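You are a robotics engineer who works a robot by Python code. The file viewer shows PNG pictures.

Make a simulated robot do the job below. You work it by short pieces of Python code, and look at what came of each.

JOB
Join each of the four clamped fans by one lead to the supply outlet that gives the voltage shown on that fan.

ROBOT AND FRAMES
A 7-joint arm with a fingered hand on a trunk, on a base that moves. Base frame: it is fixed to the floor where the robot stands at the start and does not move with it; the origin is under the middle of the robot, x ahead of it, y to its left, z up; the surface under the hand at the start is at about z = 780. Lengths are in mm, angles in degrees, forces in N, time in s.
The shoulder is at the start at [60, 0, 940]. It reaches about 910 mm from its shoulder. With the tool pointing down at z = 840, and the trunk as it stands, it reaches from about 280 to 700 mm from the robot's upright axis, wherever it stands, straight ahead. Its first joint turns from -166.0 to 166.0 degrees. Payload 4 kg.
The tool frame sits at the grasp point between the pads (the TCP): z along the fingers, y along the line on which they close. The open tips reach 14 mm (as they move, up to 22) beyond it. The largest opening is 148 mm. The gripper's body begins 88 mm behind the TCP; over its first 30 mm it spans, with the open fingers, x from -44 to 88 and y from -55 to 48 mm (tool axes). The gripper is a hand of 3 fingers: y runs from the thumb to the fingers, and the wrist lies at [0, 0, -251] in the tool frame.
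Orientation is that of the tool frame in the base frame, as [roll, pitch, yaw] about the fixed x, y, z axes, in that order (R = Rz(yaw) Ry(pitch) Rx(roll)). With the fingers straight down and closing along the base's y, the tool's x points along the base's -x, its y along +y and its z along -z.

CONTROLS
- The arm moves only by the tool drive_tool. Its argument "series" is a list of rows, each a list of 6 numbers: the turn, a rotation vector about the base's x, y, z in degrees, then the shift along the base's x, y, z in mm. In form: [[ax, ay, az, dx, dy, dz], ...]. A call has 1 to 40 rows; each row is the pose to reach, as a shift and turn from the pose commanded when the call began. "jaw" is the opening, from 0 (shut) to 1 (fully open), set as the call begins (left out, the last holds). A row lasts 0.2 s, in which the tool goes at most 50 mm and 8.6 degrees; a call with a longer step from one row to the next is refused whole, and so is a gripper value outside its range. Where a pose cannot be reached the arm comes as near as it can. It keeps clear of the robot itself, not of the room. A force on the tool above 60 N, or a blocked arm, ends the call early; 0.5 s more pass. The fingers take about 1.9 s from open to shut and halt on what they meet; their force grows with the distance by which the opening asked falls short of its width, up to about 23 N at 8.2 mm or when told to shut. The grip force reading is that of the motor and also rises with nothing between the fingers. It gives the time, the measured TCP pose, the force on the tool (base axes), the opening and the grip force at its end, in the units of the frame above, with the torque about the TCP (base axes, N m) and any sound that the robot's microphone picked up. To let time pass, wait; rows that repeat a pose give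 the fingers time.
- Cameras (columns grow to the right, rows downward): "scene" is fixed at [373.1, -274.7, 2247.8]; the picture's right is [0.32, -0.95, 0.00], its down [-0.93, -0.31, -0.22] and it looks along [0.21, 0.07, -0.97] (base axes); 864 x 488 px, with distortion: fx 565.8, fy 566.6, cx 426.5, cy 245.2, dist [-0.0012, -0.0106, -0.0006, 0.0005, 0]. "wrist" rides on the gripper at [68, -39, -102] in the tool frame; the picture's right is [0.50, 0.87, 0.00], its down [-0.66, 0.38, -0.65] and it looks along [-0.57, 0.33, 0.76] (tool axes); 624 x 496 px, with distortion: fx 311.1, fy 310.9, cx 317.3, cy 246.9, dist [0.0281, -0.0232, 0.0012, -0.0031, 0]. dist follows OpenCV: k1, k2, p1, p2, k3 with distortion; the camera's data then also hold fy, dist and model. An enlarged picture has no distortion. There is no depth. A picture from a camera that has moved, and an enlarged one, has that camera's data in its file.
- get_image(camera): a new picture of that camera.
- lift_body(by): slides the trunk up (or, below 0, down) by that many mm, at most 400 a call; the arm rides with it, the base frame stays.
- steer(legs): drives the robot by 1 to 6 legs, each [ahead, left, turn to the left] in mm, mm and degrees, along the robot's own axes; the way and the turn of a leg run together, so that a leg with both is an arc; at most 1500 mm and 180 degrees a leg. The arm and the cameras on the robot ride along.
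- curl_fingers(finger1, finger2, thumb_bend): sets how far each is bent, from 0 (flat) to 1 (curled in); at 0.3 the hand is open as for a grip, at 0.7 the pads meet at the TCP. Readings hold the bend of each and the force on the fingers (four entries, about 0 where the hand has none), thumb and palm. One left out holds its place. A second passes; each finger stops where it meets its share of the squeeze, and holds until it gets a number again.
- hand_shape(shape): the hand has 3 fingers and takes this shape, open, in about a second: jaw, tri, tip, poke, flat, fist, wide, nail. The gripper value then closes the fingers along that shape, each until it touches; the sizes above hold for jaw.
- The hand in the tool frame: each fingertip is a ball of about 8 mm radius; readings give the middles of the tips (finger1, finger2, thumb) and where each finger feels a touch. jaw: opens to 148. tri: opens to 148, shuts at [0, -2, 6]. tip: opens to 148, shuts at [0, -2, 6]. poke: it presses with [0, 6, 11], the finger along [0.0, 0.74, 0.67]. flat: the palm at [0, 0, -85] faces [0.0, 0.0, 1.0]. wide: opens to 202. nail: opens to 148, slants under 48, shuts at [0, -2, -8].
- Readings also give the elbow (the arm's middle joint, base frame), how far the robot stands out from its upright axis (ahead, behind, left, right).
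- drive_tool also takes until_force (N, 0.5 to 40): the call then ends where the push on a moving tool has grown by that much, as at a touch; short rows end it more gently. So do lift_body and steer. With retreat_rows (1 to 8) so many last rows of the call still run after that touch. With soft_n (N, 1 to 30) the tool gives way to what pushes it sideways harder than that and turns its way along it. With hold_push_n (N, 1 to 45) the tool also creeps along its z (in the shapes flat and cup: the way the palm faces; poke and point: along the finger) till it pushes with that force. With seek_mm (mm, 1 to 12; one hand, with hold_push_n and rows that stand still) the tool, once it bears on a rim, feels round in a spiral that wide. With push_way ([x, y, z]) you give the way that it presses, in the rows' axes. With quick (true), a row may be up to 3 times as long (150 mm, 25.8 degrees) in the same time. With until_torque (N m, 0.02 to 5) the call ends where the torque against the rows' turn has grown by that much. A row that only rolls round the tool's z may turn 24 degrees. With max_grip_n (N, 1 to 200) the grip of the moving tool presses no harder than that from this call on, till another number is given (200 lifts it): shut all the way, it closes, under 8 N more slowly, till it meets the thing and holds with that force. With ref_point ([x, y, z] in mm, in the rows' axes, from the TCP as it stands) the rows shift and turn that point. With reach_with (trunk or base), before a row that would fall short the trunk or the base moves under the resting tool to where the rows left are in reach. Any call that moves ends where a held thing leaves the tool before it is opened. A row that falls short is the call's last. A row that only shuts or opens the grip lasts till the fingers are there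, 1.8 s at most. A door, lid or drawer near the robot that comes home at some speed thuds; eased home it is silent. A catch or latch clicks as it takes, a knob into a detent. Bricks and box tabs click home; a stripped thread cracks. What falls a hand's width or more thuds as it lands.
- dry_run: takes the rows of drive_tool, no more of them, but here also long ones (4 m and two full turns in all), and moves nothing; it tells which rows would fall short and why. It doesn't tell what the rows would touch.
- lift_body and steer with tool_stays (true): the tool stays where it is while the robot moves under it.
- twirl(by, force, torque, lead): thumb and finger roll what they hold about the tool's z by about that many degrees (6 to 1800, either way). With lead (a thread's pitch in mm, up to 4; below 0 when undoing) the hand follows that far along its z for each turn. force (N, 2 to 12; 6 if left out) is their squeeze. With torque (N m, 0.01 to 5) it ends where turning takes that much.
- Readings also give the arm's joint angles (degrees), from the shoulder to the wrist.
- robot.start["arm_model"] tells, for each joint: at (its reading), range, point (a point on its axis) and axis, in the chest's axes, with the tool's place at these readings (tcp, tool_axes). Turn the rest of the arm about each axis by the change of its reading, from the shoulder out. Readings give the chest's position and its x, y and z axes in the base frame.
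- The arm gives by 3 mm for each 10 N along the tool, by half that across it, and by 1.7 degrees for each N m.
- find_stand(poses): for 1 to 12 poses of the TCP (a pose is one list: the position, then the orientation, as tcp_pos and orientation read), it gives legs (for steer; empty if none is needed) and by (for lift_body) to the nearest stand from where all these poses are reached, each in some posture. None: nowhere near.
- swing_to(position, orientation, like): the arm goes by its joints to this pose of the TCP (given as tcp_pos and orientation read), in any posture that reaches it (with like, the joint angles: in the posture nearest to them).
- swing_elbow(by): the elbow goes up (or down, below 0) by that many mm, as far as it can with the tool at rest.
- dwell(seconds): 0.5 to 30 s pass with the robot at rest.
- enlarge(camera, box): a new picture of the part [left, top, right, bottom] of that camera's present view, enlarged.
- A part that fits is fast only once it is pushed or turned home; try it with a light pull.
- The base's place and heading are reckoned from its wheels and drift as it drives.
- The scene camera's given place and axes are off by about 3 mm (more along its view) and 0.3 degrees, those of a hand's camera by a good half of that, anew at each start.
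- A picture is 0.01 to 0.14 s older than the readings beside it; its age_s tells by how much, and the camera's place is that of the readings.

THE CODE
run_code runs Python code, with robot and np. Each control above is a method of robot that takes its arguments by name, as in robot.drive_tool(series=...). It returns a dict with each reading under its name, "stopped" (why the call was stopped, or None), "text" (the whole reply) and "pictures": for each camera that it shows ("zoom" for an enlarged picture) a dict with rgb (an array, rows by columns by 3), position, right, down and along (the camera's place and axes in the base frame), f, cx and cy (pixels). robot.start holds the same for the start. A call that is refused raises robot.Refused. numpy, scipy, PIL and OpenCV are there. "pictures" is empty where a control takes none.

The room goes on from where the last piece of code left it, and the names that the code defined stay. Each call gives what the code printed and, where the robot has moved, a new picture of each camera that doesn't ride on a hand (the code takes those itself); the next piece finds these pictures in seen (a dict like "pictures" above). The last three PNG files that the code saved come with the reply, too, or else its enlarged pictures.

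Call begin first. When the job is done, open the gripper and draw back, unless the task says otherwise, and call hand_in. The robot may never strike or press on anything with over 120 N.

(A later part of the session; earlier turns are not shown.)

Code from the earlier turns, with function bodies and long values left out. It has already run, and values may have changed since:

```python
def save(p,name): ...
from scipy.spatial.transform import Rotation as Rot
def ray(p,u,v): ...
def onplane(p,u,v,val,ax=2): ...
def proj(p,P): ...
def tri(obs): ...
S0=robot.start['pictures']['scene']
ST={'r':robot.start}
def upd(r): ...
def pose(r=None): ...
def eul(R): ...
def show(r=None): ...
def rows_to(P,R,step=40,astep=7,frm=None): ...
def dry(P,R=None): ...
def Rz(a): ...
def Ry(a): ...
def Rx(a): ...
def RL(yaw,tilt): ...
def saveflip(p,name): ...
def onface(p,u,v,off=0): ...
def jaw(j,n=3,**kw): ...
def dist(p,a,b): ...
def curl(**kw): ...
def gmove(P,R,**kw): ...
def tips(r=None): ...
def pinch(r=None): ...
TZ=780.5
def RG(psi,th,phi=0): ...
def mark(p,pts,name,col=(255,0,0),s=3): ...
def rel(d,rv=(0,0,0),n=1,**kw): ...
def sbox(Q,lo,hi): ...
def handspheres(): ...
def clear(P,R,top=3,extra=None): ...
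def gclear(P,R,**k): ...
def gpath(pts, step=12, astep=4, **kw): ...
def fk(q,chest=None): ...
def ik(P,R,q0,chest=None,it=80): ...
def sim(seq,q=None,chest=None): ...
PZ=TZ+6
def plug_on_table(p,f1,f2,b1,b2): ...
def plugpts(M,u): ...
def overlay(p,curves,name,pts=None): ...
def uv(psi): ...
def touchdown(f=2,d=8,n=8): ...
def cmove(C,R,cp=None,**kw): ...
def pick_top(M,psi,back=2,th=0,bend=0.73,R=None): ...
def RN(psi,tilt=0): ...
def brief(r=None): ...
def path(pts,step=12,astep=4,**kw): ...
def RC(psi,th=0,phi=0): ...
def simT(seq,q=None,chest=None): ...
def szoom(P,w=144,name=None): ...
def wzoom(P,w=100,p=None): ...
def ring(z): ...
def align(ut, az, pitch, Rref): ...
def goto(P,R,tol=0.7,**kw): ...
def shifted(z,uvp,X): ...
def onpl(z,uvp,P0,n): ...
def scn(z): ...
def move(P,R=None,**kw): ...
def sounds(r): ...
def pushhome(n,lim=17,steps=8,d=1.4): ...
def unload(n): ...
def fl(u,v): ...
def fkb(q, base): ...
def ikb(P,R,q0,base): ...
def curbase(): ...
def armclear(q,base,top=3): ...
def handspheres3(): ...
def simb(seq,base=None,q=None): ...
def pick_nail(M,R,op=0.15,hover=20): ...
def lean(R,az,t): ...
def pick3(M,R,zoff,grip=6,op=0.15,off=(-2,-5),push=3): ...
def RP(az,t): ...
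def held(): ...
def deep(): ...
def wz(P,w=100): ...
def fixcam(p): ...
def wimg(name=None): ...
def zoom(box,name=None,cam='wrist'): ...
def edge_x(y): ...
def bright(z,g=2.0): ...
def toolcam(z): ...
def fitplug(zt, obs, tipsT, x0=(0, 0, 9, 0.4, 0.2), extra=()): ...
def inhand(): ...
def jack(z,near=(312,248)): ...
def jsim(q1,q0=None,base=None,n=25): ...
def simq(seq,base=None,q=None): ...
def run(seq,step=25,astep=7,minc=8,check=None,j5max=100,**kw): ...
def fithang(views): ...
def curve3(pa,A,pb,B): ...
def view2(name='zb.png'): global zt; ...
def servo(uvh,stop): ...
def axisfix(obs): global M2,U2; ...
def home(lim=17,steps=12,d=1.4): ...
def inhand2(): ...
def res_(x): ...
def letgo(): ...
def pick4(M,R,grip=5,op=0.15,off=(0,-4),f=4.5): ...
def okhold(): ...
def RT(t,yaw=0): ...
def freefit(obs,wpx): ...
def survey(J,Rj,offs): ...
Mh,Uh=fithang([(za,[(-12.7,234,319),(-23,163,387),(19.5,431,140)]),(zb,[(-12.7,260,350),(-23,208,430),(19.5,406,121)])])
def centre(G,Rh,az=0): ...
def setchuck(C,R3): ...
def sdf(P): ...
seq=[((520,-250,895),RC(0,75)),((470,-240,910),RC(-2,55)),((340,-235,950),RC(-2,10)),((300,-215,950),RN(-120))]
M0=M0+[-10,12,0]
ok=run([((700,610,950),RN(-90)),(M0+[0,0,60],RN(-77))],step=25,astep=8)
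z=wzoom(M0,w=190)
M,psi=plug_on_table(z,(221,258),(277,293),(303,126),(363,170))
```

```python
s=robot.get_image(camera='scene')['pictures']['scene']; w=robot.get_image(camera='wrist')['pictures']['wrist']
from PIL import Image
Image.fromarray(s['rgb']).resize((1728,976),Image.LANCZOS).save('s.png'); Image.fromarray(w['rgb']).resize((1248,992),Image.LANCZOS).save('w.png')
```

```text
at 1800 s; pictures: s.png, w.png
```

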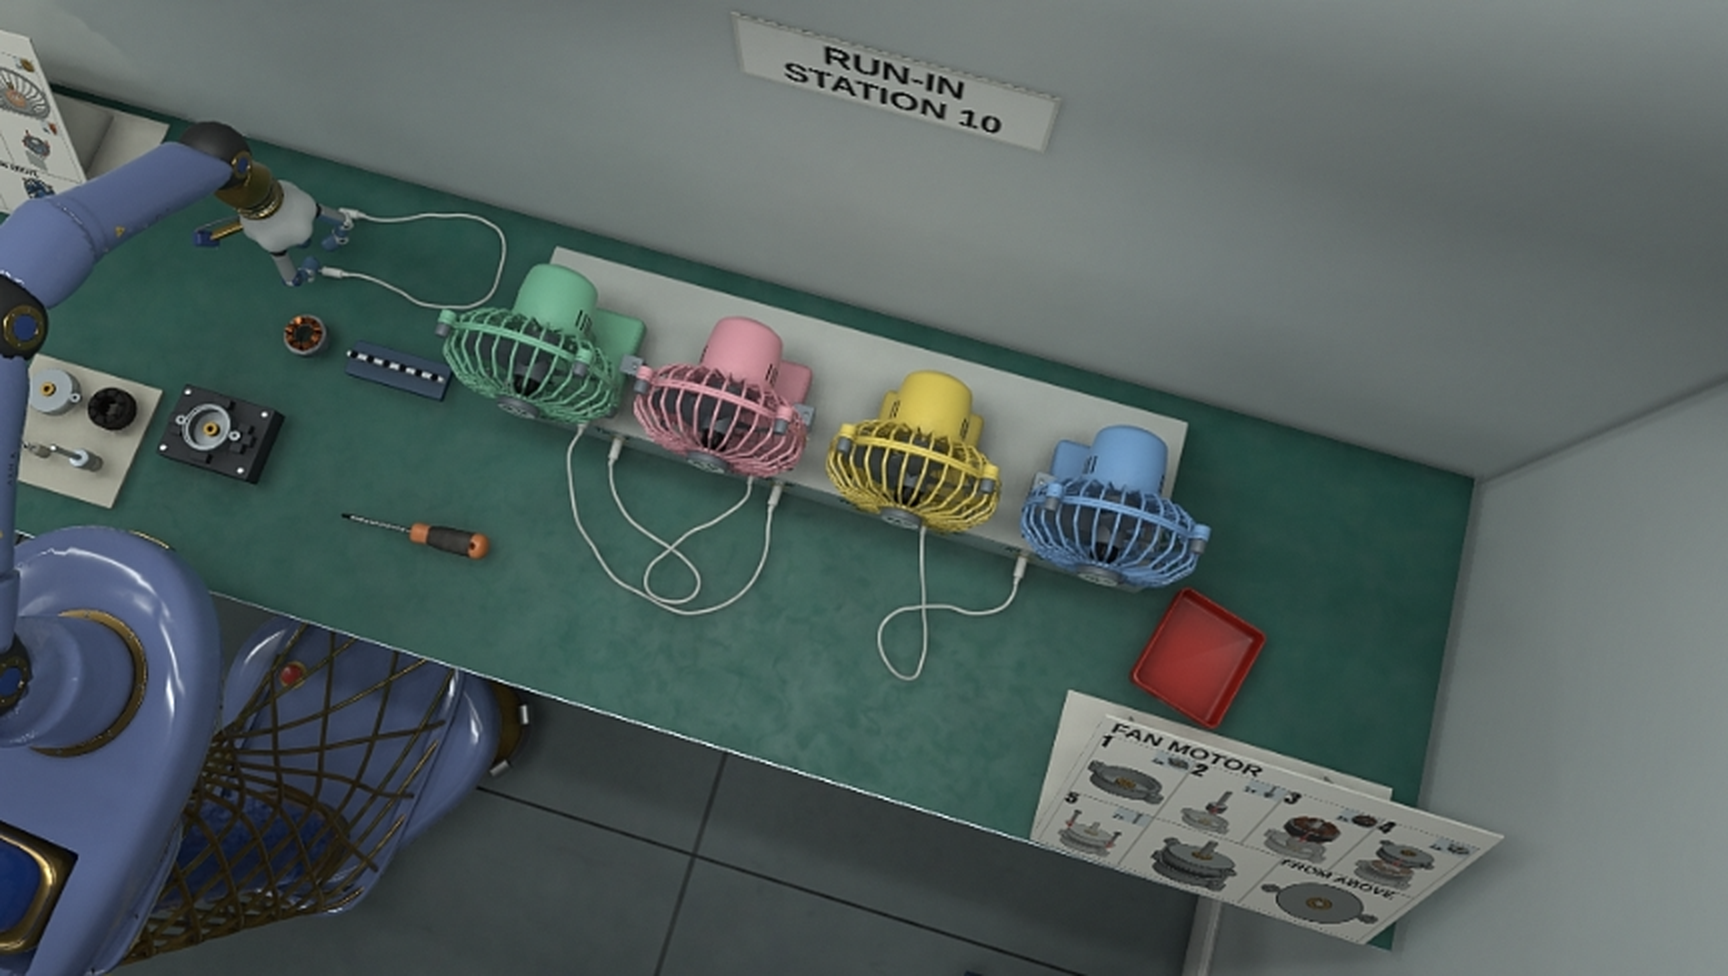

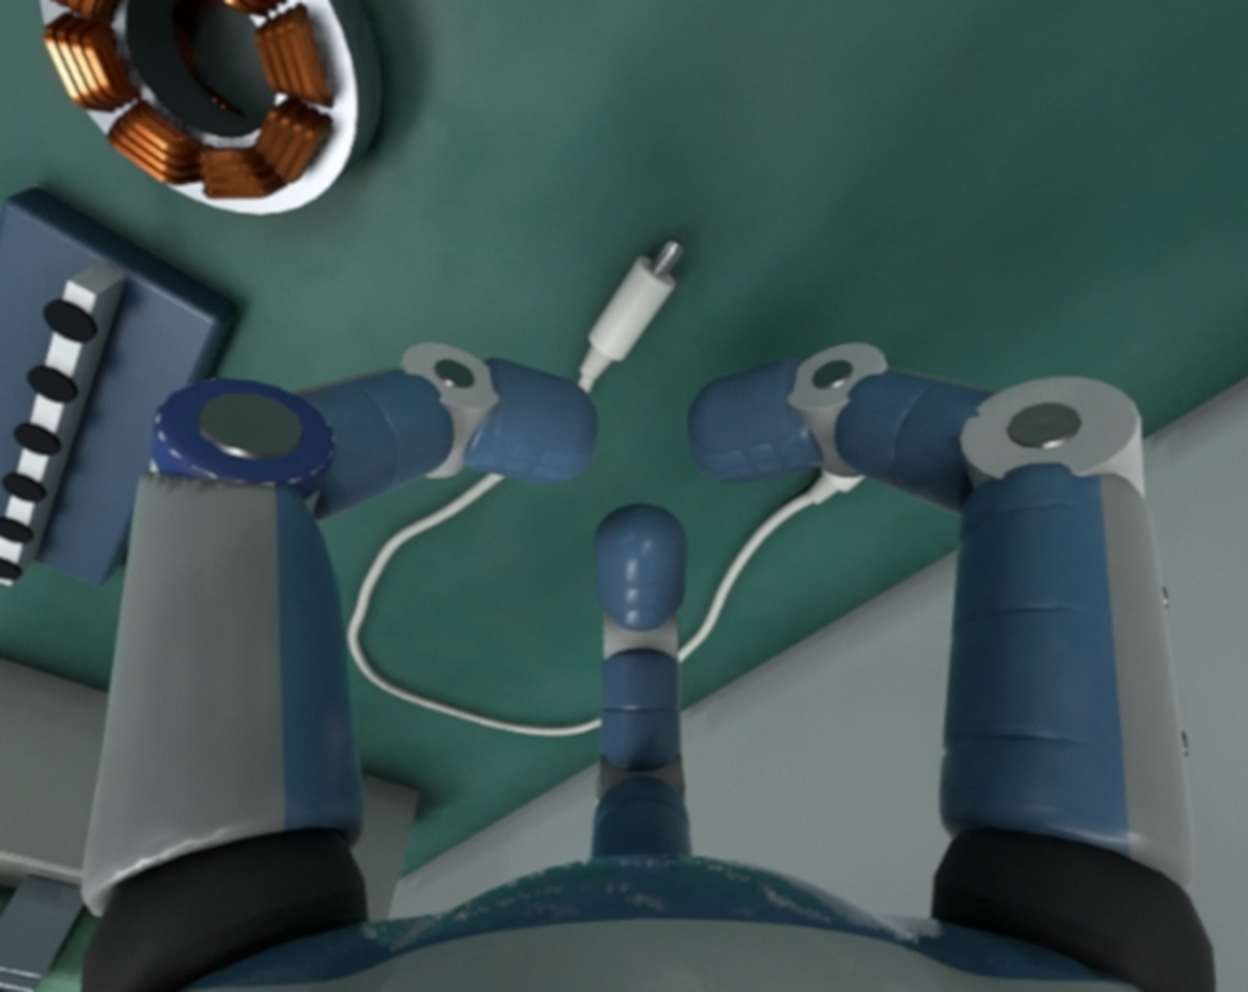

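```python
s=seen['scene'] if 'scene' in seen else S0
pts=[(330,272),(375,279),(415,298),(445,307),(480,303),(500,275),(503,240),(485,220),(450,215),(400,219),(350,215)]
L=np.array([onplane(S0,u/2,v/2,TZ+3) for u,v in pts]); print(L, np.linalg.norm(np.diff(L,axis=0),axis=1).sum())
print(ST['r']['joint angles'],curbase())
```

```text
[[755.5 618.4 783.5]
 [765.7 554.6 783.5]
 [757.3 490.6 783.5]
 [758.2 446.  783.5]
 [778.8 402.4 783.5]
 [825.9 391.9 783.5]
 [875.8 407.9 783.5]
 [895.9 443.5 783.5]
 [887.4 493.2 783.5]
 [859.7 557.7 783.5]
 [843.1 627.1 783.5]] 555.4022329863412
[-11.3, 64.4, -8.8, 64.6, 10.3, 51.8, -13.5] (94.5, 569.2, -1.5, 1155.0)
at 1800 s; pictures: none, as the robot has not moved
```

```python
seqL=[((745,622,900),RN(-79)),((760,620,1050),RT(15,8)),((775,625,1250),RT(40,4)),((765,635,1425),RT(60)),((690,650,1430),RT(60))]
print('\n'.join(simq(seqL)[4]))
print(pick4(M,RN(psi),off=(0.7,-4),f=3.5), deep())
```

```text
[745. 622. 900.] q [-12.   58.5  -9.9  66.1  10.2  56.2 -11.4] err 0.0 (84, 'table', 'f150') (93, 'table', 'chest')
[ 760.  620. 1050.] q [-13.3  38.3 -11.5  77.6  10.7  50.  -10.1] err 0.0 (139, 'table', 'f270') (93, 'table', 'chest')
[ 775.  625. 1250.] q [-18.9  18.3 -15.4  82.7   7.   39.8  -3.2] err 0.0 (143, 'wall', 'f150') (93, 'table', 'chest')
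[ 765.  635. 1425.] q [-28.4   8.  -20.   77.1  -8.   36.1  12.4] err 0.0 (145, 'wall', 'f150') (93, 'table', 'chest')
[ 690.  650. 1430.] q [-35.1  -4.8 -17.4  90.1 -24.6  37.8  26.9] err 0.0 (178, 'wall', 'f30') (93, 'table', 'chest')
[743.2, 623.7, 779.4] F [0.2, 0.2, 1.3] w 22.1 tips [[16.8, 8.7, -7.7], [-16.5, 8.8, -8.2], [-0.4, -19.5, -8.4]] ff [0.2, 0.6, 0.0, 0.1, 0.1, 0.0] touch [None, [-16.8, 8.6, 0.0], None] STOP:stopped in row 7: the force on the tool changed by as much as was asked; the commanded pose now lies on the row's line, as far along as the tool got
[744.3, 623.9, 778.4] F [-0.2, -0.9, 2.3] w 16.5 tips [[12.8, 7.6, -8.7], [-10.6, 7.0, -10.7], [0.3, -15.7, -8.7]] ff [3.4, 2.0, 0.0, 0.0, 6.2, 0.0] touch [[10.8, 3.3, -6.8], [-10.6, 1.3, -8.6], [-0.1, -12.1, -6.2]] 
[742.4, 622.4, 789.2] F [0.0, -0.6, 0.1] w 15.3 tips [[12.8, 7.6, -8.7], [-12.0, 7.6, -8.5], [-0.3, -15.4, -7.1]] ff [2.8, 1.3, 0.1, 0.0, 3.7, 0.0] touch [[10.7, 2.0, -8.0], [-12.3, 0.6, -6.7], [0.3, -10.4, -7.5]] 
True True
at 1809 s; pictures: scene, g.png
```

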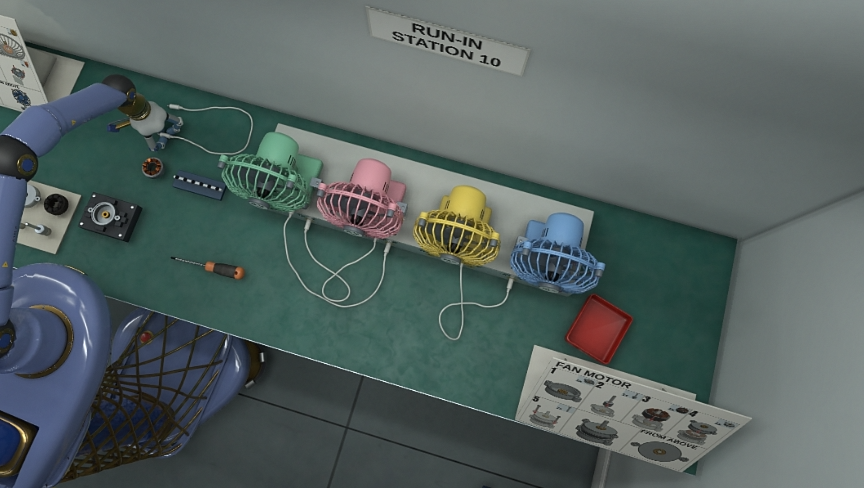

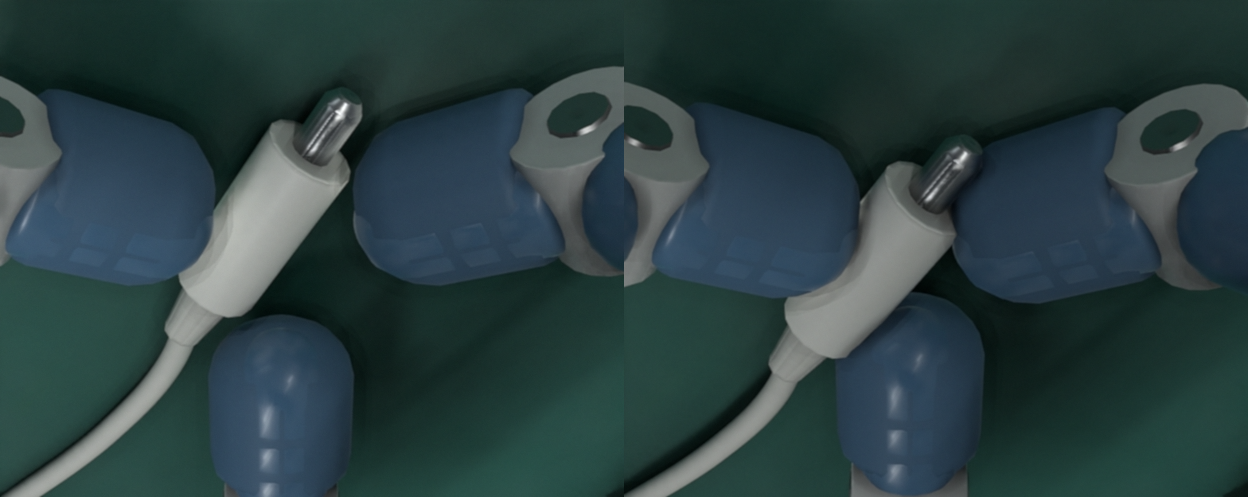

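```python
import linecache
ks=[k for k in linecache.cache if not k.endswith('.py')]
print(len(ks),ks[:3],ks[-3:], pick4.__code__.co_filename)
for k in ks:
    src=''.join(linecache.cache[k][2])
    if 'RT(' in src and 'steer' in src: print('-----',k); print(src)
print(Mh)
```

```text
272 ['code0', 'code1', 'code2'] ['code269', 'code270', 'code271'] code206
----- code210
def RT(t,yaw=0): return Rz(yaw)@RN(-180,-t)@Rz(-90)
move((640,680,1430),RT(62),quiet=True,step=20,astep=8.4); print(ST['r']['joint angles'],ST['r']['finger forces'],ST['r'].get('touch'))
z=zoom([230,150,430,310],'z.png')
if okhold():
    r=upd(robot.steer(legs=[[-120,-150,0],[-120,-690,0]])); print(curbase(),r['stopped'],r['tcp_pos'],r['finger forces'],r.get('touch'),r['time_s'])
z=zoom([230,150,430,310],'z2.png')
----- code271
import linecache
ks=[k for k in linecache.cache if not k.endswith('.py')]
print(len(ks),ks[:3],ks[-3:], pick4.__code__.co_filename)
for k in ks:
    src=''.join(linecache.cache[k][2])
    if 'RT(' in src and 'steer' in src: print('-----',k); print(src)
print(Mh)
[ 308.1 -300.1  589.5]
at 1809 s; pictures: none, as the robot has not moved
```

```python
ok=True
for P,R in seqL:
    move(P,R,quiet=True,step=32,astep=8); print(ST['r']['tcp_pos'],ST['r']['finger forces'],ST['r'].get('touch'))
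    if not okhold(): print('weak'); ok=False; break
z=zoom([230,150,430,310],'z.png')
zs=szoom(np.array([720,600,1000.]),w=300,name='sz.png')
```

```text
[747.5, 622.8, 898.3] [2.8, 1.3, 0.1, 0.1, 3.7, 0.1] [[11.0, 2.0, -8.7], [-11.5, 0.3, -6.7], [-0.3, -10.4, -7.2]]
[758.6, 621.4, 1049.5] [2.6, 1.1, 0.0, 0.0, 3.8, 0.0] [[10.3, 2.2, -7.8], [-11.3, 1.5, -7.2], [0.3, -9.4, -7.4]]
[772.2, 624.0, 1250.7] [2.6, 1.2, 0.1, 0.0, 4.0, 0.0] [[9.7, 1.3, -8.1], [-12.4, 0.4, -5.4], [-0.2, -10.1, -6.9]]
[767.8, 634.4, 1425.9] [2.5, 1.2, 0.1, 0.0, 3.4, 0.0] [[10.6, 2.3, -8.4], [-10.9, 0.0, -1.1], [-1.5, -9.3, -4.3]]
t 1817.8 pos [689.8, 650.8, 1431.4] ori [119.6, -0.2, 89.9] F [0.2, 0.5, 0.7] T [-0.02, 0.03, 0.01] w 1.0 gf 0.6 ff [0.0, 0.0, 0.0, 0.1, 0.1, 0.0] stop stopped in row 3: the held thing left the tool; the commanded pose is now the measured one
[689.8, 650.8, 1431.4] [0.0, 0.0, 0.0, 0.1, 0.1, 0.0] None
weak
Traceback (most recent call last):
  File "code275", line 6, in <module>
    zs=szoom(np.array([720,600,1000.]),w=300,name='sz.png')
  File "code55", line 5, in szoom
    return zoom([round(u-w/2),round(v-h/2),round(u+w/2),round(v+h/2)],name,cam='scene')
  File "code114", line 9, in zoom
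    p=robot.enlarge(camera=cam,box=[int(b) for b in box])['pictures']['zoom']
      ~~~~~~~~~~~~~^^^^^^^^^^^^^^^^^^^^^^^^^^^^^^^^^^^^^^
Refused: -25 is not a number from 0 to 864
at 1819 s; pictures: scene, z.png
```

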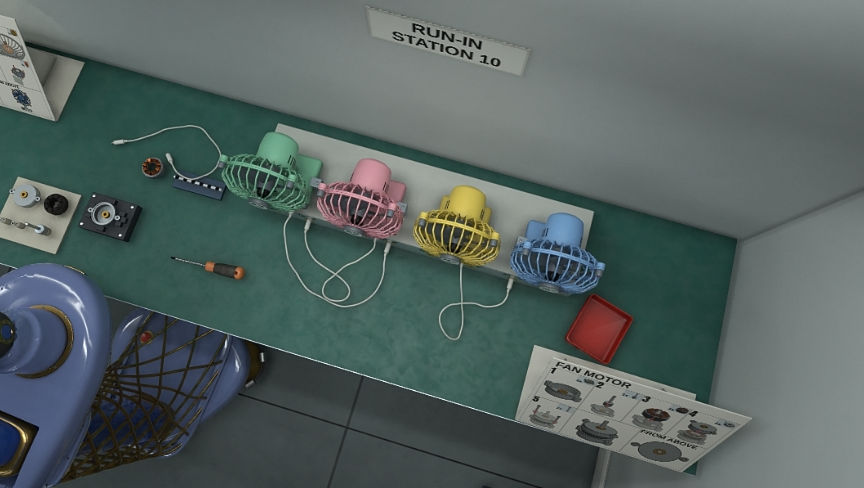

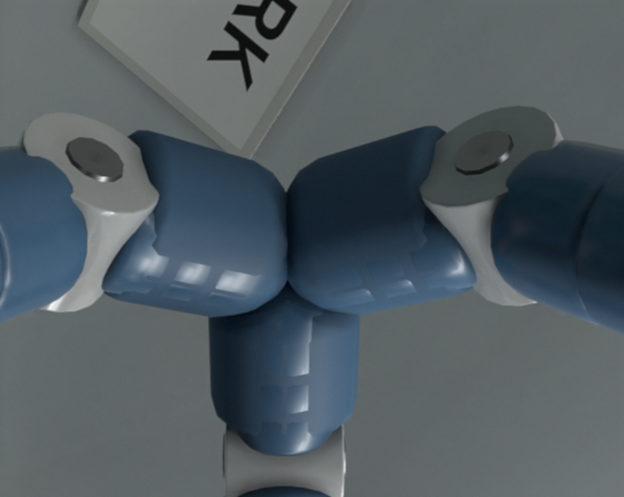

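```python
print(sounds(ST['r']))
z=zoom([80,100,300,224],'sz.png',cam='scene')
a=Image.fromarray(S0['rgb']).crop((80,100,300,224)).resize((864,488),Image.LANCZOS); a.save('s0.png')
```

```text
['heard: thud']
at 1819 s; pictures: sz.png, s0.png
```

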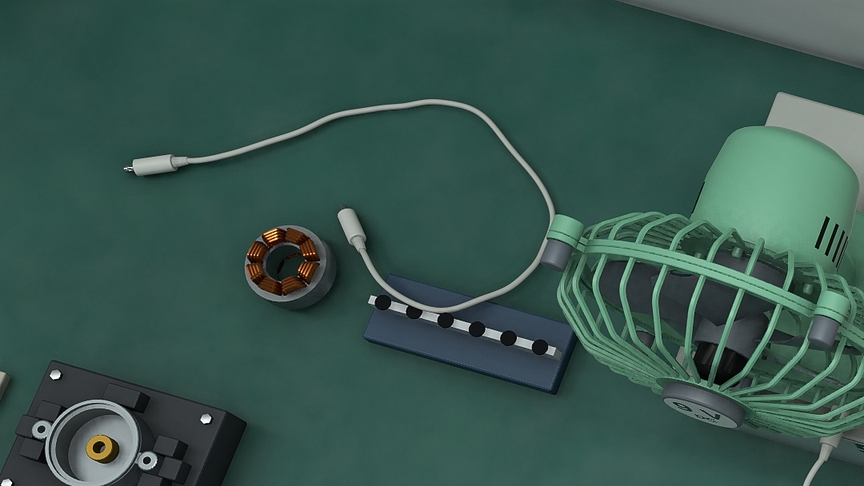

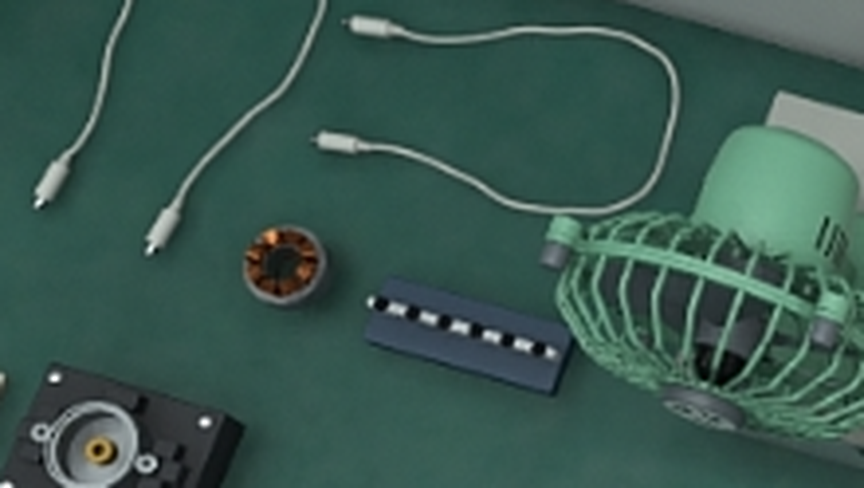

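```python
sz=scn(z)
Ma=onplane(sz,153,165,PZ); Na=onplane(sz,133,168,PZ); Ba=onplane(sz,174,162,PZ); print(Ma,np.degrees(np.arctan2(*(Ba-Na)[1::-1])))
for n,(u,v,h) in dict(near=(351,226,PZ),stator=(285,262,805),apex=(440,101,783),right=(553,215,783),holder=(445,311,795)).items(): print(n,onplane(sz,u,v,h))
M0=Ma+[-8,8,0]
lift=[(M0+[0,0,60],RN(-100)),(M0+[5,-5,110],RN(-105,-15)),((800,745,990),RN(-125,-45)),((815,720,1120),RN(-155,-68)),((815,700,1270),RN(-175,-84)),((805,690,1425),RN(-180,-88)),((690,660,1430),RN(-180,-88))]
W,C,A,qend,out=simq([((700,720,1100),RN(-100,-5))]+lift); print('\n'.join(out))
b2=(-200,-216,0.,1154.)
print(fkb(qend,b2)[0])
lay=[((555,-145,1420),RN(-180,-88)),((555,-145,1320),RN(-180,-86)),((490,-140,1170),RN(-160,-72)),((410,-125,1010),RN(-125,-50)),((335,-105,890),RN(-100,-20)),((240,-95,830),RN(-90)),((225,-95,720),RN(-93)),((236,-95,580),RN(-95))]
print('\n'.join(simq(lay,base=b2,q=qend)[4]))
```

```text
[699.  727.1 786.5] -62.56511184140722
near [701.1 575.4 786.5]
stator [658.3 597.  805. ]
apex [808.8 556.1 783. ]
right [754.3 445.7 783. ]
holder [662.3 483.  795. ]
[ 700.  720. 1100.] q [-20.5  38.2  -9.4  67.1  10.9  73.5  18.7] err 0.0 (184, 'wall', 'body') (93, 'table', 'chest')
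[691.  735.1 846.5] q [-24.3  59.1  -9.   76.   10.8  45.8  20.5] err 0.0 (68, 'table', 'f30') (93, 'table', 'chest')
[696.  730.1 896.5] q [-11.8  50.    0.8  85.4  20.4  39.7  10.5] err 0.0 (79, 'table', 'f150') (93, 'table', 'chest')
[800. 745. 990.] q [ 8.6 50.4 21.2 82.3 44.2 28.5 -0.9] err 0.0 (96, 'wall', 'f30') (93, 'table', 'chest')
[ 815.  720. 1120.] q [ 43.1  68.6  82.3 105.7  40.2 -32.3 -11.3] err 0.0 (98, 'wall', 'f30') (93, 'table', 'chest')
[ 815.  700. 1270.] q [ 39.9  63.2  93.1 107.5  30.5 -60.3   2.5] err 0.0 (103, 'wall', 'f30') (93, 'table', 'chest')
[ 805.  690. 1425.] q [ 39.3  50.8 102.   94.3  46.2 -60.7  -8.6] err 0.0 (115, 'wall', 'f30') (93, 'table', 'chest')
[ 690.  660. 1430.] q [ 59.5  49.3 121.1 115.9  53.1 -68.6  -4.9] err 0.0 (145, 'wall', 'f270') (93, 'table', 'chest')
[ 393.  -109.6 1429. ]
[ 555. -145. 1420.] q [ 42.5  54.9 100.2  87.5  45.4 -52.6 -13.9] err 0.0 (270, 'cage', 'f150') (112, 'rack', 'upper')
[ 555. -145. 1320.] q [ 44.   62.1  95.6  98.5  33.8 -56.3  -3.8] err 0.0 (202, 'cage', 'f150') (127, 'rack', 'upper')
[ 490. -140. 1170.] q [ 59.   68.6  91.5 115.   40.6 -35.5 -12.5] err 0.0 (156, 'cage', 'f150') (53, 'rack', 'upper')
[ 410. -125. 1010.] q [ 41.4  43.3  42.8 108.5  50.7  22.9 -22.9] err 0.0 (163, 'cage', 'f30') (51, 'rack', 'upper')
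[ 335. -105.  890.] q [  7.1  43.4  13.4 104.5  21.   30.1  -5.6] err 0.0 (103, 'table', 'f150') (171, 'rack', 'upper')
[240. -95. 830.] q [-21.4  43.5  -4.3 117.4   8.9  19.5   9.8] err 0.0 (78, 'table', 'f150') (202, 'rack', 'chest')
[225. -95. 720.] q [-19.7  60.6  -1.5 112.8  11.4   6.7  10.7] err 0.0 (56, 'table', 'f30') (177, 'table', 'fore')
[236. -95. 580.] q [-18.5  84.3  -0.8  92.1  12.2   3.6  11.3] err 0.0 (41, 'table', 'body') (63, 'table', 'fore')
at 1819 s; pictures: none, as the robot has not moved
```

```python
jaw(0.15,1,max_grip_n=200)
M0=Ma+[0,8,0]
ok=run([((720,660,1250),RT(35)),((700,720,1000),RN(-70)),(M0+[0,0,60],RN(-63))],step=30,astep=8)
upd(robot.dwell(seconds=0.5)); z=wzoom(M0,w=190); save(z,'z.png'); wimg('w.png')
pts=[(174,162),(215,158),(270,142),(330,117),(380,107),(440,101),(480,115),(510,150),(540,185),(553,220),(540,260),(510,288),(470,303),(440,311),(405,300),(375,272),(360,247)]
L=np.array([onplane(sz,u,v,TZ+3) for u,v in pts]); print(np.linalg.norm(np.diff(L,axis=0),axis=1).sum())
print([ (j['range']) for j in robot.start['arm_model']['joints']] if 'joints' in robot.start['arm_model'] else robot.start['arm_model'])
```

```text
[720.8, 658.0, 1247.6] [-25.3, 12.6, -13.5, 88.2, -5.5, 45.3, 14.1] [0.0, 0.0, 0.0, 0.0, 0.1, 0.0] 
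!! SHORT by 5.7 [-19.1, 44.3, -3.5, 73.2, 3.0, 62.8, -6.3] []
[696.5, 719.4, 1004.5] [-19.1, 44.3, -3.5, 73.2, 3.0, 62.8, -6.3] [0.1, 0.0, 0.1, 0.1, 0.0, 0.0] 
!! SHORT by 4.2 [-20.3, 60.6, -2.8, 72.6, 3.5, 46.7, -11.8] []
[700.1, 736.2, 842.6] [-20.3, 60.6, -2.8, 72.6, 3.5, 46.7, -11.8] [0.1, 0.1, 0.0, 0.0, 0.0, 0.1] 
511.6256651634376
{'at': [-6.89, -2.54, 3.3, 84.48, 0.05, 98.02, -79.79], 'range': [[-164.0, 164.0], [-84.0, 118.0], [-147.0, 147.0], [2.0, 147.0], [-164.0, 164.0], [-115.0, 115.0], [-172.0, 172.0]], 'point': [[60.0, -0.1, -161.7], [60.0, -0.1, 0.2], [55.5, -0.6, 101.1], [81.1, 4.6, 338.1], [176.8, 21.9, 388.7], [391.1, 60.5, 419.6], [391.2, 60.4, 349.6]], 'axis': [[0.0, 0.0001, -1.0], [-0.12, 0.9928, 0.0001], [-0.0441, -0.0054, 0.999], [-0.1768, 0.9842, -0.0025], [0.9745, 0.1754, 0.1402], [-0.1769, 0.9842, -0.0017], [0.0011, -0.0015, -1.0]], 'slides': [False, False, False, False, False, False, False], 'tcp': [391.4, 60.1, 168.9], 'tool_axes': [[-1.0, 0.0003, -0.0011], [0.0003, 1.0, -0.0015], [0.0011, -0.0015, -1.0]]}
at 1826 s; pictures: scene, z.png, w.png
```

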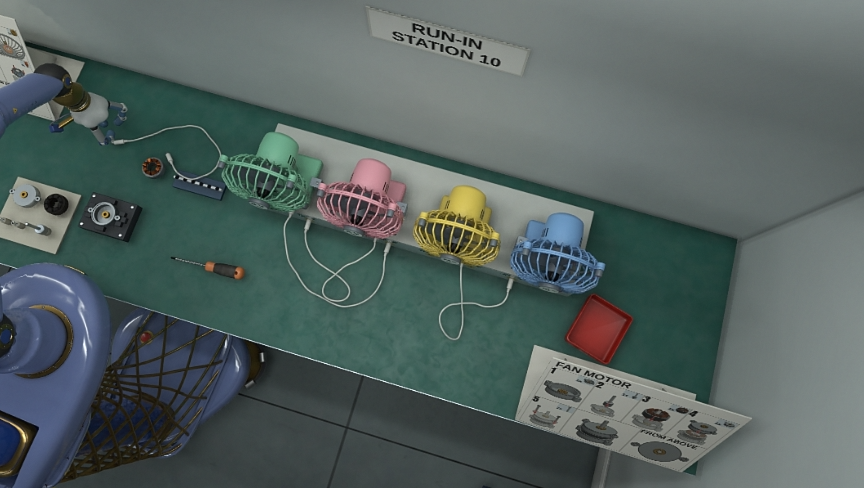

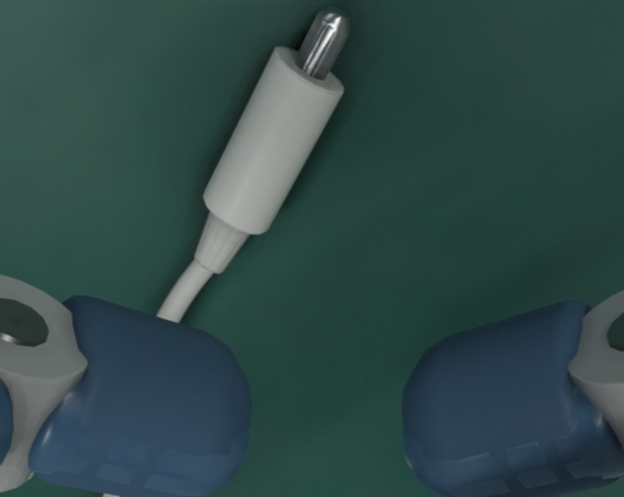

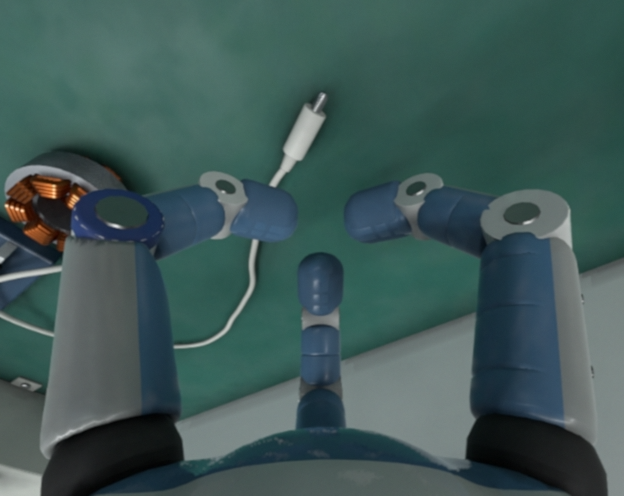

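```python
M,psi=plug_on_table(z,(204,198),(268,230),(276,47),(345,90))
def PL(P,t,base=None,dy=0):
    b=base or curbase(); s=np.array(b[:2])+60*uv(b[2])[:2]
    az=np.degrees(np.arctan2(P[1]-s[1],P[0]-s[0])); return (np.array(P,float),RN(-180+az+dy,-t))
lift=[(M+[15,-15,70],RN(psi-15)),((760,700,900),RN(-125,-5)),PL((800,690,940),15),PL((820,685,1030),45),PL((825,680,1150),68),PL((820,680,1290),78),PL((810,680,1425),80),PL((690,650,1430),80)]
W,C,A,qend,out=simq(lift); print('\n'.join(out))
b2=(-200,-240,0.,1154.); print(fkb(qend,b2)[0])
W,C,A,q2,out=simq([PL((285,-285,1430),80,b2)],base=b2,q=qend); print('\n'.join(out))
b3=(-200,-240,0.,1000.); print(fkb(q2,b3)[0])
lay=[PL((285,-285,1130),80,b3),PL((380,-250,1040),68,b3),PL((470,-195,930),50,b3),PL((535,-150,830),32,b3),PL((545,-140,805),30,b3)]
print('\n'.join(simq(lay,base=b3,q=q2)[4]))
```

```text
mid [681.2 739.5 786.5] psi -61.5 len 26.0
[696.2 724.5 856.5] q [-21.2  58.1  -5.9  75.4   6.8  46.9  -1.5] err 0.0 (69, 'table', 'f270') (92, 'table', 'chest')
[760. 700. 900.] q [-19.7  61.3 -14.6  61.4  19.6  56.   35.8] err 0.0 (82, 'table', 'f150') (92, 'table', 'chest')
[800. 690. 940.] q [-25.4  57.6 -25.2  65.9  28.8  46.9  74.2] err 0.0 (73, 'wall', 'cam') (92, 'table', 'chest')
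[ 820.  685. 1030.] q [-14.8  38.   -4.5  94.4  38.9   3.4  52.9] err 0.0 (79, 'wall', 'cam') (92, 'table', 'chest')
[ 825.  680. 1150.] q [ 12.3  30.3  29.8 105.7  20.9 -23.2  58.2] err 0.0 (92, 'wall', 'f30') (92, 'table', 'chest')
[ 820.  680. 1290.] q [ 16.1  18.9  33.2 102.7  20.5 -18.7  61.4] err 0.0 (97, 'wall', 'f30') (92, 'table', 'chest')
[ 810.  680. 1425.] q [-19.1  10.   -9.1  88.6  44.1   2.1  47.3] err 0.0 (107, 'wall', 'f30') (92, 'table', 'chest')
[ 690.  650. 1430.] q [ -9.  -11.1   1.1 110.9  45.1   0.4  45.1] err 0.0 (133, 'wall', 'f30') (92, 'table', 'chest')
[ 393.9 -142.7 1429.3]
[ 285. -285. 1430.] q [ 15.8 -31.7   5.5 125.6  43.8   8.   48.4] err 0.0 (272, 'rack', 'body') (178, 'rack', 'chest')
[ 285. -285. 1276.]
[ 285. -285. 1130.] q [-25.9 -28.2 -23.7 147.   28.  -27.   55.5] err 16.0 (255, 'sign', 'f150') (178, 'rack', 'chest')
[ 380. -250. 1040.] q [-44.8  -0.7 -45.7 135.6   1.1 -23.1  88.6] err 1.3 (223, 'table', 'f150') (178, 'rack', 'chest')
[ 470. -195.  930.] q [-16.2  23.8 -14.5 112.1 -40.8  -7.2 134.2] err 0.0 (130, 'table', 'f150') (178, 'rack', 'chest')
[ 535. -150.  830.] q [  9.2  49.   26.9  80.9 -43.5  26.2 120.9] err 0.0 (38, 'table', 'f150') (178, 'rack', 'chest')
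[ 545. -140.  805.] q [  7.8  54.1  27.6  75.3 -43.3  29.  118.8] err 0.0 (14, 'table', 'f150') (171, 'cage', 'fore')
at 1826 s; pictures: none, as the robot has not moved
```

```python
lift=[(M+[15,-15,60],RN(psi-15)),((750,700,870),RN(-125)),PL((790,690,900),5),PL((820,685,980),40),PL((825,680,1100),72),PL((820,680,1260),88),PL((810,680,1425),97),PL((690,650,1430),97)]
rows=[];p_,R_=pose()
for P,R in lift: rows.append(list(map(float,np.r_[Rot.from_matrix(R@R_.T).as_rotvec(degrees=True),np.array(P)-p_])))
print(robot.dry_run(series=rows)['text'])
print(pick4(M,RN(psi),off=(1.5,-4),f=3.5), deep())
```

```text
every row is in reach
fingertips at the last pose, as now bent (base frame): [[683.0, 639.0, 1446.0], [687.0, 640.0, 1413.0], [680.0, 668.0, 1430.0]]
[686.2, 740.0, 779.5] F [0.1, -0.1, 2.1] w 22.6 tips [[17.2, 9.8, -8.1], [-15.5, 9.1, -7.8], [-0.3, -18.6, -7.5]] ff [0.0, 0.7, 0.0, 0.0, 0.7, 0.0] touch [None, [-16.5, 9.5, 0.1], [-0.1, -18.6, -0.3]] STOP:stopped in row 7: the force on the tool changed by as much as was asked; the commanded pose now lies on the row's line, as far along as the tool got
[685.9, 740.0, 779.0] F [0.5, 1.4, 3.7] w 16.2 tips [[11.8, 7.9, -8.7], [-11.4, 6.9, -9.4], [-0.1, -16.0, -9.1]] ff [3.7, 1.6, 0.1, 0.0, 6.4, 0.0] touch [[13.3, 2.1, -7.3], [-10.9, 0.5, -8.2], [-0.4, -12.3, -6.1]] 
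[685.7, 740.3, 788.1] F [-0.5, -0.2, 0.1] w 15.4 tips [[12.9, 7.3, -8.2], [-11.4, 6.9, -9.4], [0.8, -17.0, -8.1]] ff [3.3, 1.6, 0.1, 0.1, 4.7, 0.1] touch [[12.2, 0.8, -8.1], [-10.4, 1.2, -6.4], [-0.1, -10.7, -7.1]] 
True True
at 1834 s; pictures: scene, g.png
```

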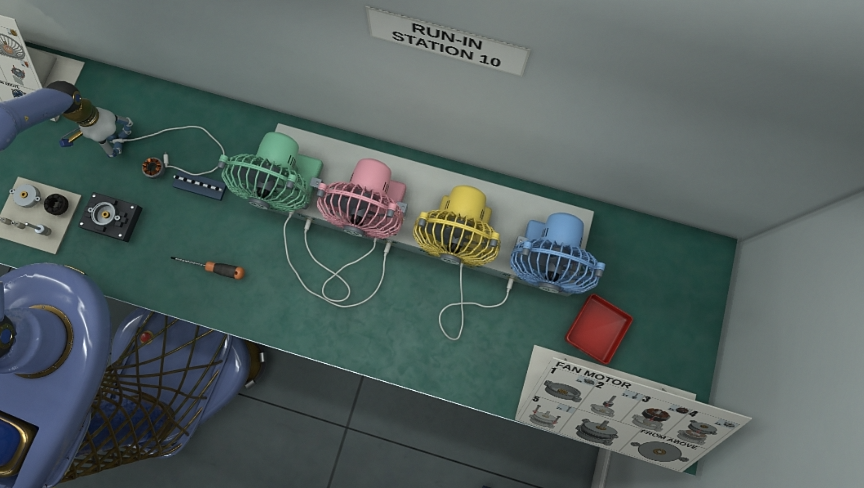

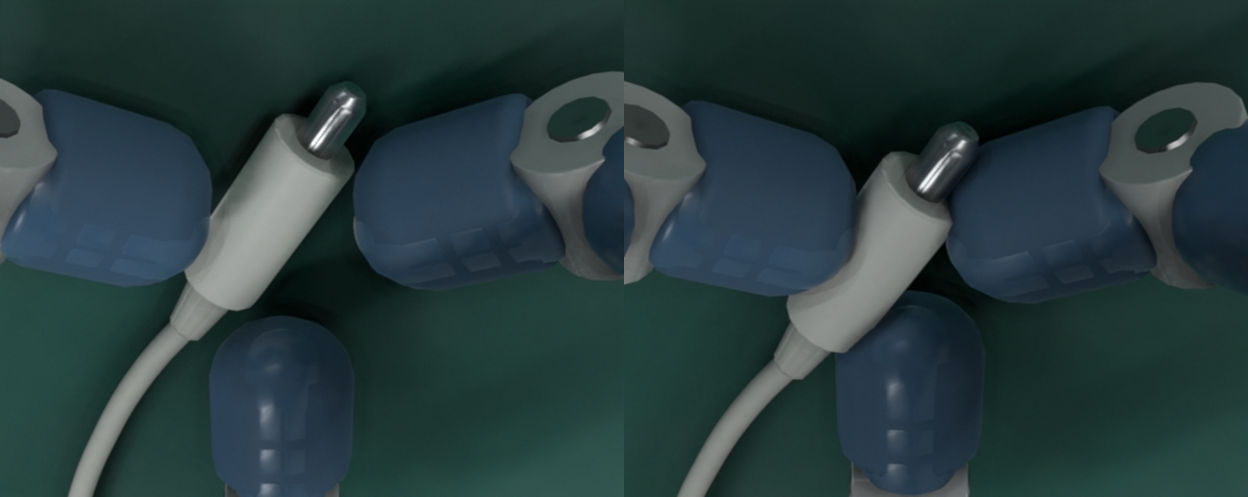

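```python
def firm():
    t=ST['r'].get('touch')
    return bool(t) and all(x is not None for x in t) and max(x[2] for x in t)<-3.5 and not ST['r']['stopped']
def carry(seq,step=28,astep=8):
    for P,R in seq:
        move(P,R,quiet=True,step=step,astep=astep); r=ST['r']; print(r['tcp_pos'],r['joint angles'],r['finger forces'],r.get('touch'))
        if not firm(): print('weak'); return False
    return True
ok=carry(lift[:5])
z=zoom([230,150,430,310],'z.png')
zs=zoom([60,60,320,206],'sz.png',cam='scene')
```

```text
[696.9, 725.5, 848.0] [-21.1, 59.3, -5.4, 74.6, 6.6, 46.9, -1.4] [3.4, 2.1, 0.1, 0.0, 5.2, 0.1] [[11.9, 1.7, -9.1], [-11.8, 0.6, -7.2], [-0.4, -11.4, -7.5]]
[748.5, 698.4, 870.2] [-21.9, 65.3, -16.1, 59.1, 17.1, 57.7, 39.3] [3.1, 2.2, 0.1, 0.1, 5.1, 0.1] [[12.8, 1.0, -6.6], [-11.8, 0.9, -7.3], [0.2, -10.8, -7.3]]
[790.3, 690.1, 901.0] [-22.6, 67.0, -24.0, 51.9, 25.5, 60.2, 78.8] [3.1, 2.2, 0.1, 0.0, 5.0, 0.0] [[11.7, 1.4, -7.6], [-12.0, 1.2, -6.3], [-0.4, -11.4, -6.8]]
[818.2, 684.9, 980.6] [-16.5, 43.7, -7.0, 91.2, 35.7, 6.4, 57.4] [2.8, 2.2, 0.1, 0.0, 4.8, 0.0] [[12.1, 0.6, -7.1], [-11.5, 0.8, -6.9], [-0.1, -10.9, -7.0]]
[827.5, 681.6, 1098.1] [13.4, 38.7, 31.6, 108.5, 11.5, -36.7, 62.6] [2.7, 2.0, 0.0, 0.0, 4.5, 0.1] [[12.1, 1.3, -7.1], [-11.9, -0.1, -6.9], [0.7, -11.0, -7.1]]
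at 1842 s; pictures: scene, z.png, sz.png
```

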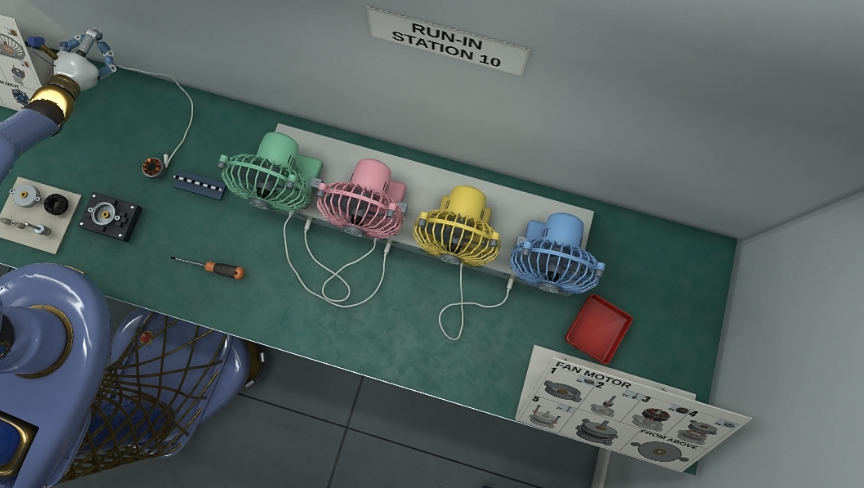

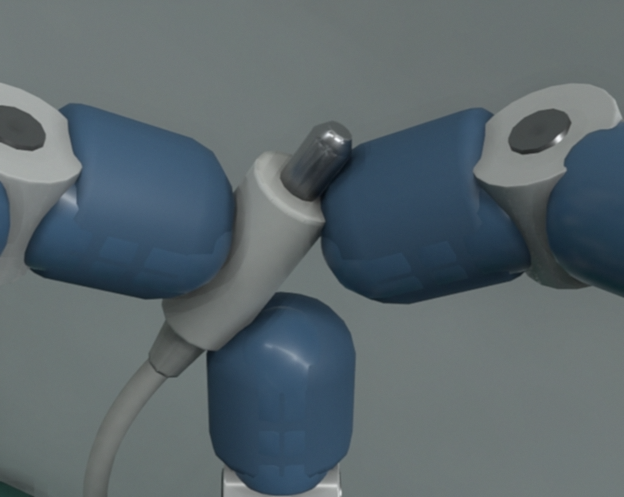

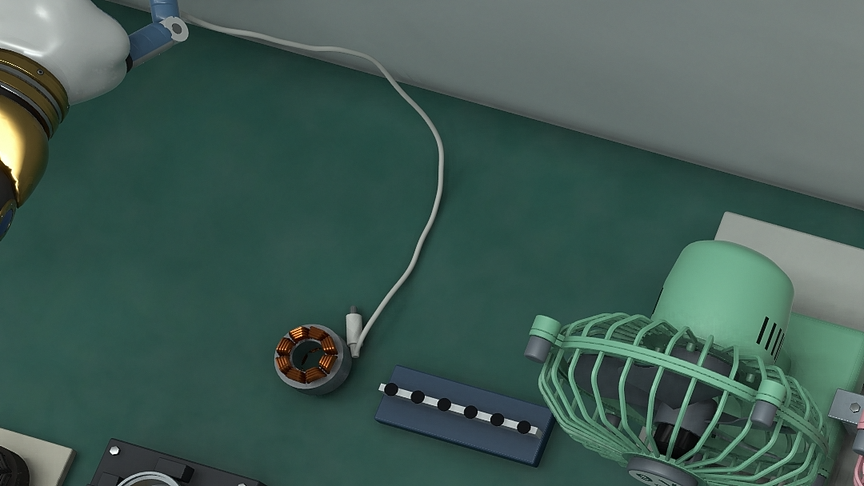

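```python
ok=carry([PL((820,670,1180),80),PL((820,670,1260),88)],step=20)
zs=zoom([60,60,320,206],'sz0.png',cam='scene')
if ok: ok=carry([PL((815,670,1340),94),PL((810,675,1430),97)],step=16)
z=zoom([230,150,430,310],'z.png')
zs=zoom([60,60,320,206],'sz.png',cam='scene')
```

```text
[820.0, 668.7, 1178.5] [17.6, 31.1, 34.6, 111.4, 9.0, -39.1, 66.5] [2.7, 2.0, 0.0, 0.0, 4.5, 0.0] [[12.1, 0.1, -7.9], [-12.4, 0.3, -6.2], [-0.4, -11.2, -7.1]]
[821.1, 670.4, 1261.4] [19.7, 25.5, 37.0, 110.0, 7.2, -40.4, 69.8] [2.6, 2.2, 0.0, 0.0, 4.3, 0.0] [[11.8, 0.8, -6.6], [-12.4, 0.0, -7.0], [0.1, -11.2, -6.9]]
[811.8, 670.8, 1339.7] [22.2, 19.2, 38.8, 107.8, 5.6, -37.9, 73.2] [2.6, 2.1, 0.1, 0.0, 4.3, 0.1] [[12.2, 0.5, -8.2], [-12.5, -0.3, -6.2], [0.1, -11.1, -6.8]]
[812.7, 673.5, 1428.9] [23.0, 14.1, 39.4, 99.4, 7.0, -28.4, 74.6] [2.6, 2.0, 0.1, 0.0, 4.3, 0.0] [[11.5, 1.7, -6.7], [-12.5, 0.4, -6.6], [0.4, -11.1, -7.2]]
at 1850 s; pictures: scene, sz0.png, z.png, sz.png
```

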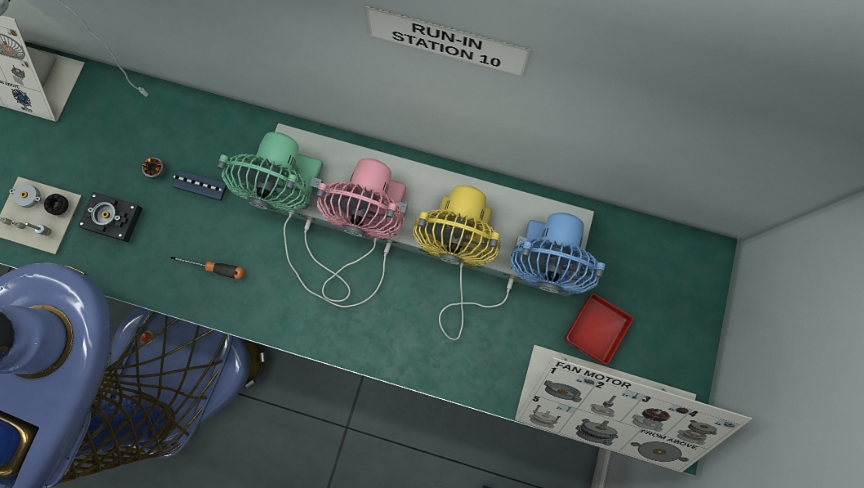

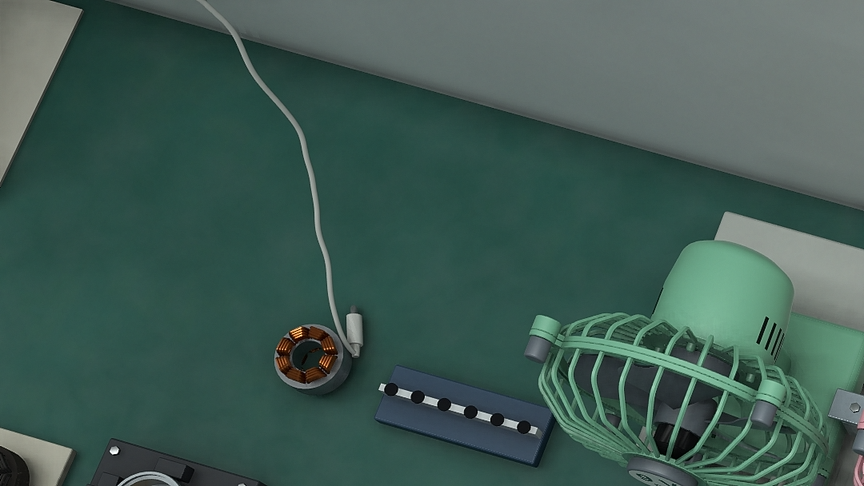

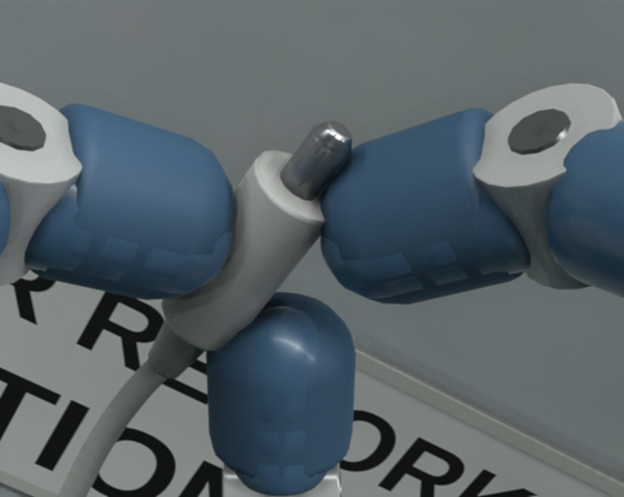

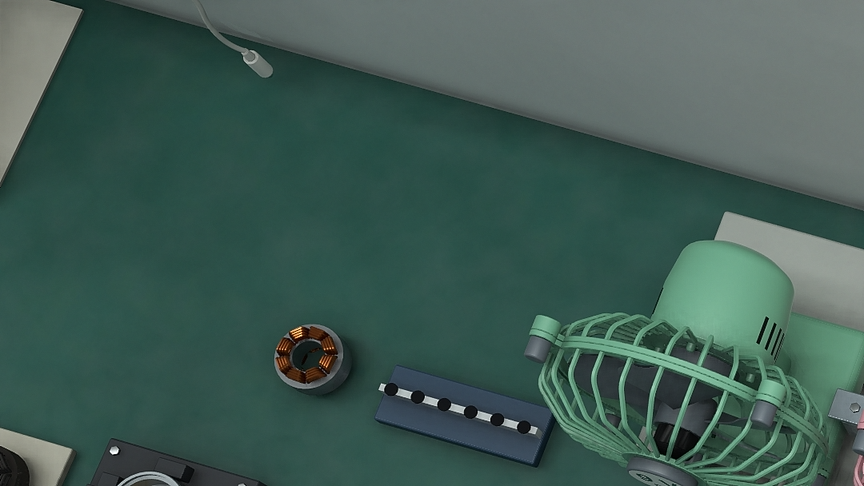

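```python
ok=carry([PL((680,640,1430),95)],step=16)
q=np.array(ST['r']['joint angles']); print(ST['r'].get('elbow'))
b2=(-200,-216,0.,1154.); print(fkb(q,b2)[0],armclear(q,b2))
lay=[PL((555,-150,1420),92,b2),PL((555,-150,1310),88,b2),PL((490,-165,1170),65,b2),PL((410,-185,1010),35,b2),((345,-200,900),RN(-135,-10)),((240,-205,835),RN(-90)),((225,-205,720),RN(-93)),((236,-200,600),RN(-95))]
print('\n'.join(simq(lay,base=b2,q=q)[4]))
```

```text
[680.1, 639.4, 1430.2] [27.3, -14.4, 30.7, 123.0, -13.6, -26.7, 110.1] [2.4, 2.0, 0.0, 0.1, 4.2, 0.1] [[10.9, 0.9, -7.5], [-11.7, -0.1, -7.1], [0.0, -10.1, -6.8]]
[114.8, 609.4, 1487.1]
[ 383.5 -130.2 1429.8] [(202, 'rack', 'chest'), (325, 'table', 'chest'), (407, 'sign', 'chest')]
[ 555. -150. 1420.] q [ 21.3  18.3  34.   90.6  16.3 -19.7  64.3] err 0.0 (267, 'cage', 'f150') (202, 'rack', 'chest')
[ 555. -150. 1310.] q [ 22.6  24.1  35.6 100.9  10.9 -30.6  67. ] err 0.0 (192, 'cage', 'f150') (202, 'rack', 'chest')
[ 490. -165. 1170.] q [ 20.2  20.1  29.3 113.6  21.9 -18.2  61.5] err 0.0 (159, 'cage', 'f150') (202, 'rack', 'chest')
[ 410. -185. 1010.] q [-10.7  25.3  -8.9 116.   41.3   5.2  50.6] err 0.0 (159, 'cage', 'f30') (202, 'rack', 'chest')
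[ 345. -200.  900.] q [ -1.5  39.2  -4.3 106.3  20.7  29.3  25.7] err 0.0 (117, 'table', 'f150') (202, 'rack', 'chest')
[ 240. -205.  835.] q [ -2.5  41.2  -1.  121.5   2.1  17.3  -0.2] err 0.0 (83, 'table', 'f30') (202, 'rack', 'chest')
[ 225. -205.  720.] q [ -2.   59.9  -0.3 116.7   3.7   3.4   1.1] err 0.0 (59, 'table', 'f30') (178, 'table', 'fore')
[ 236. -200.  600.] q [-2.5 80.5 -0.  99.2  5.   0.3  2.4] err 0.0 (43, 'table', 'body') (76, 'table', 'fore')
at 1856 s; pictures: scene
```

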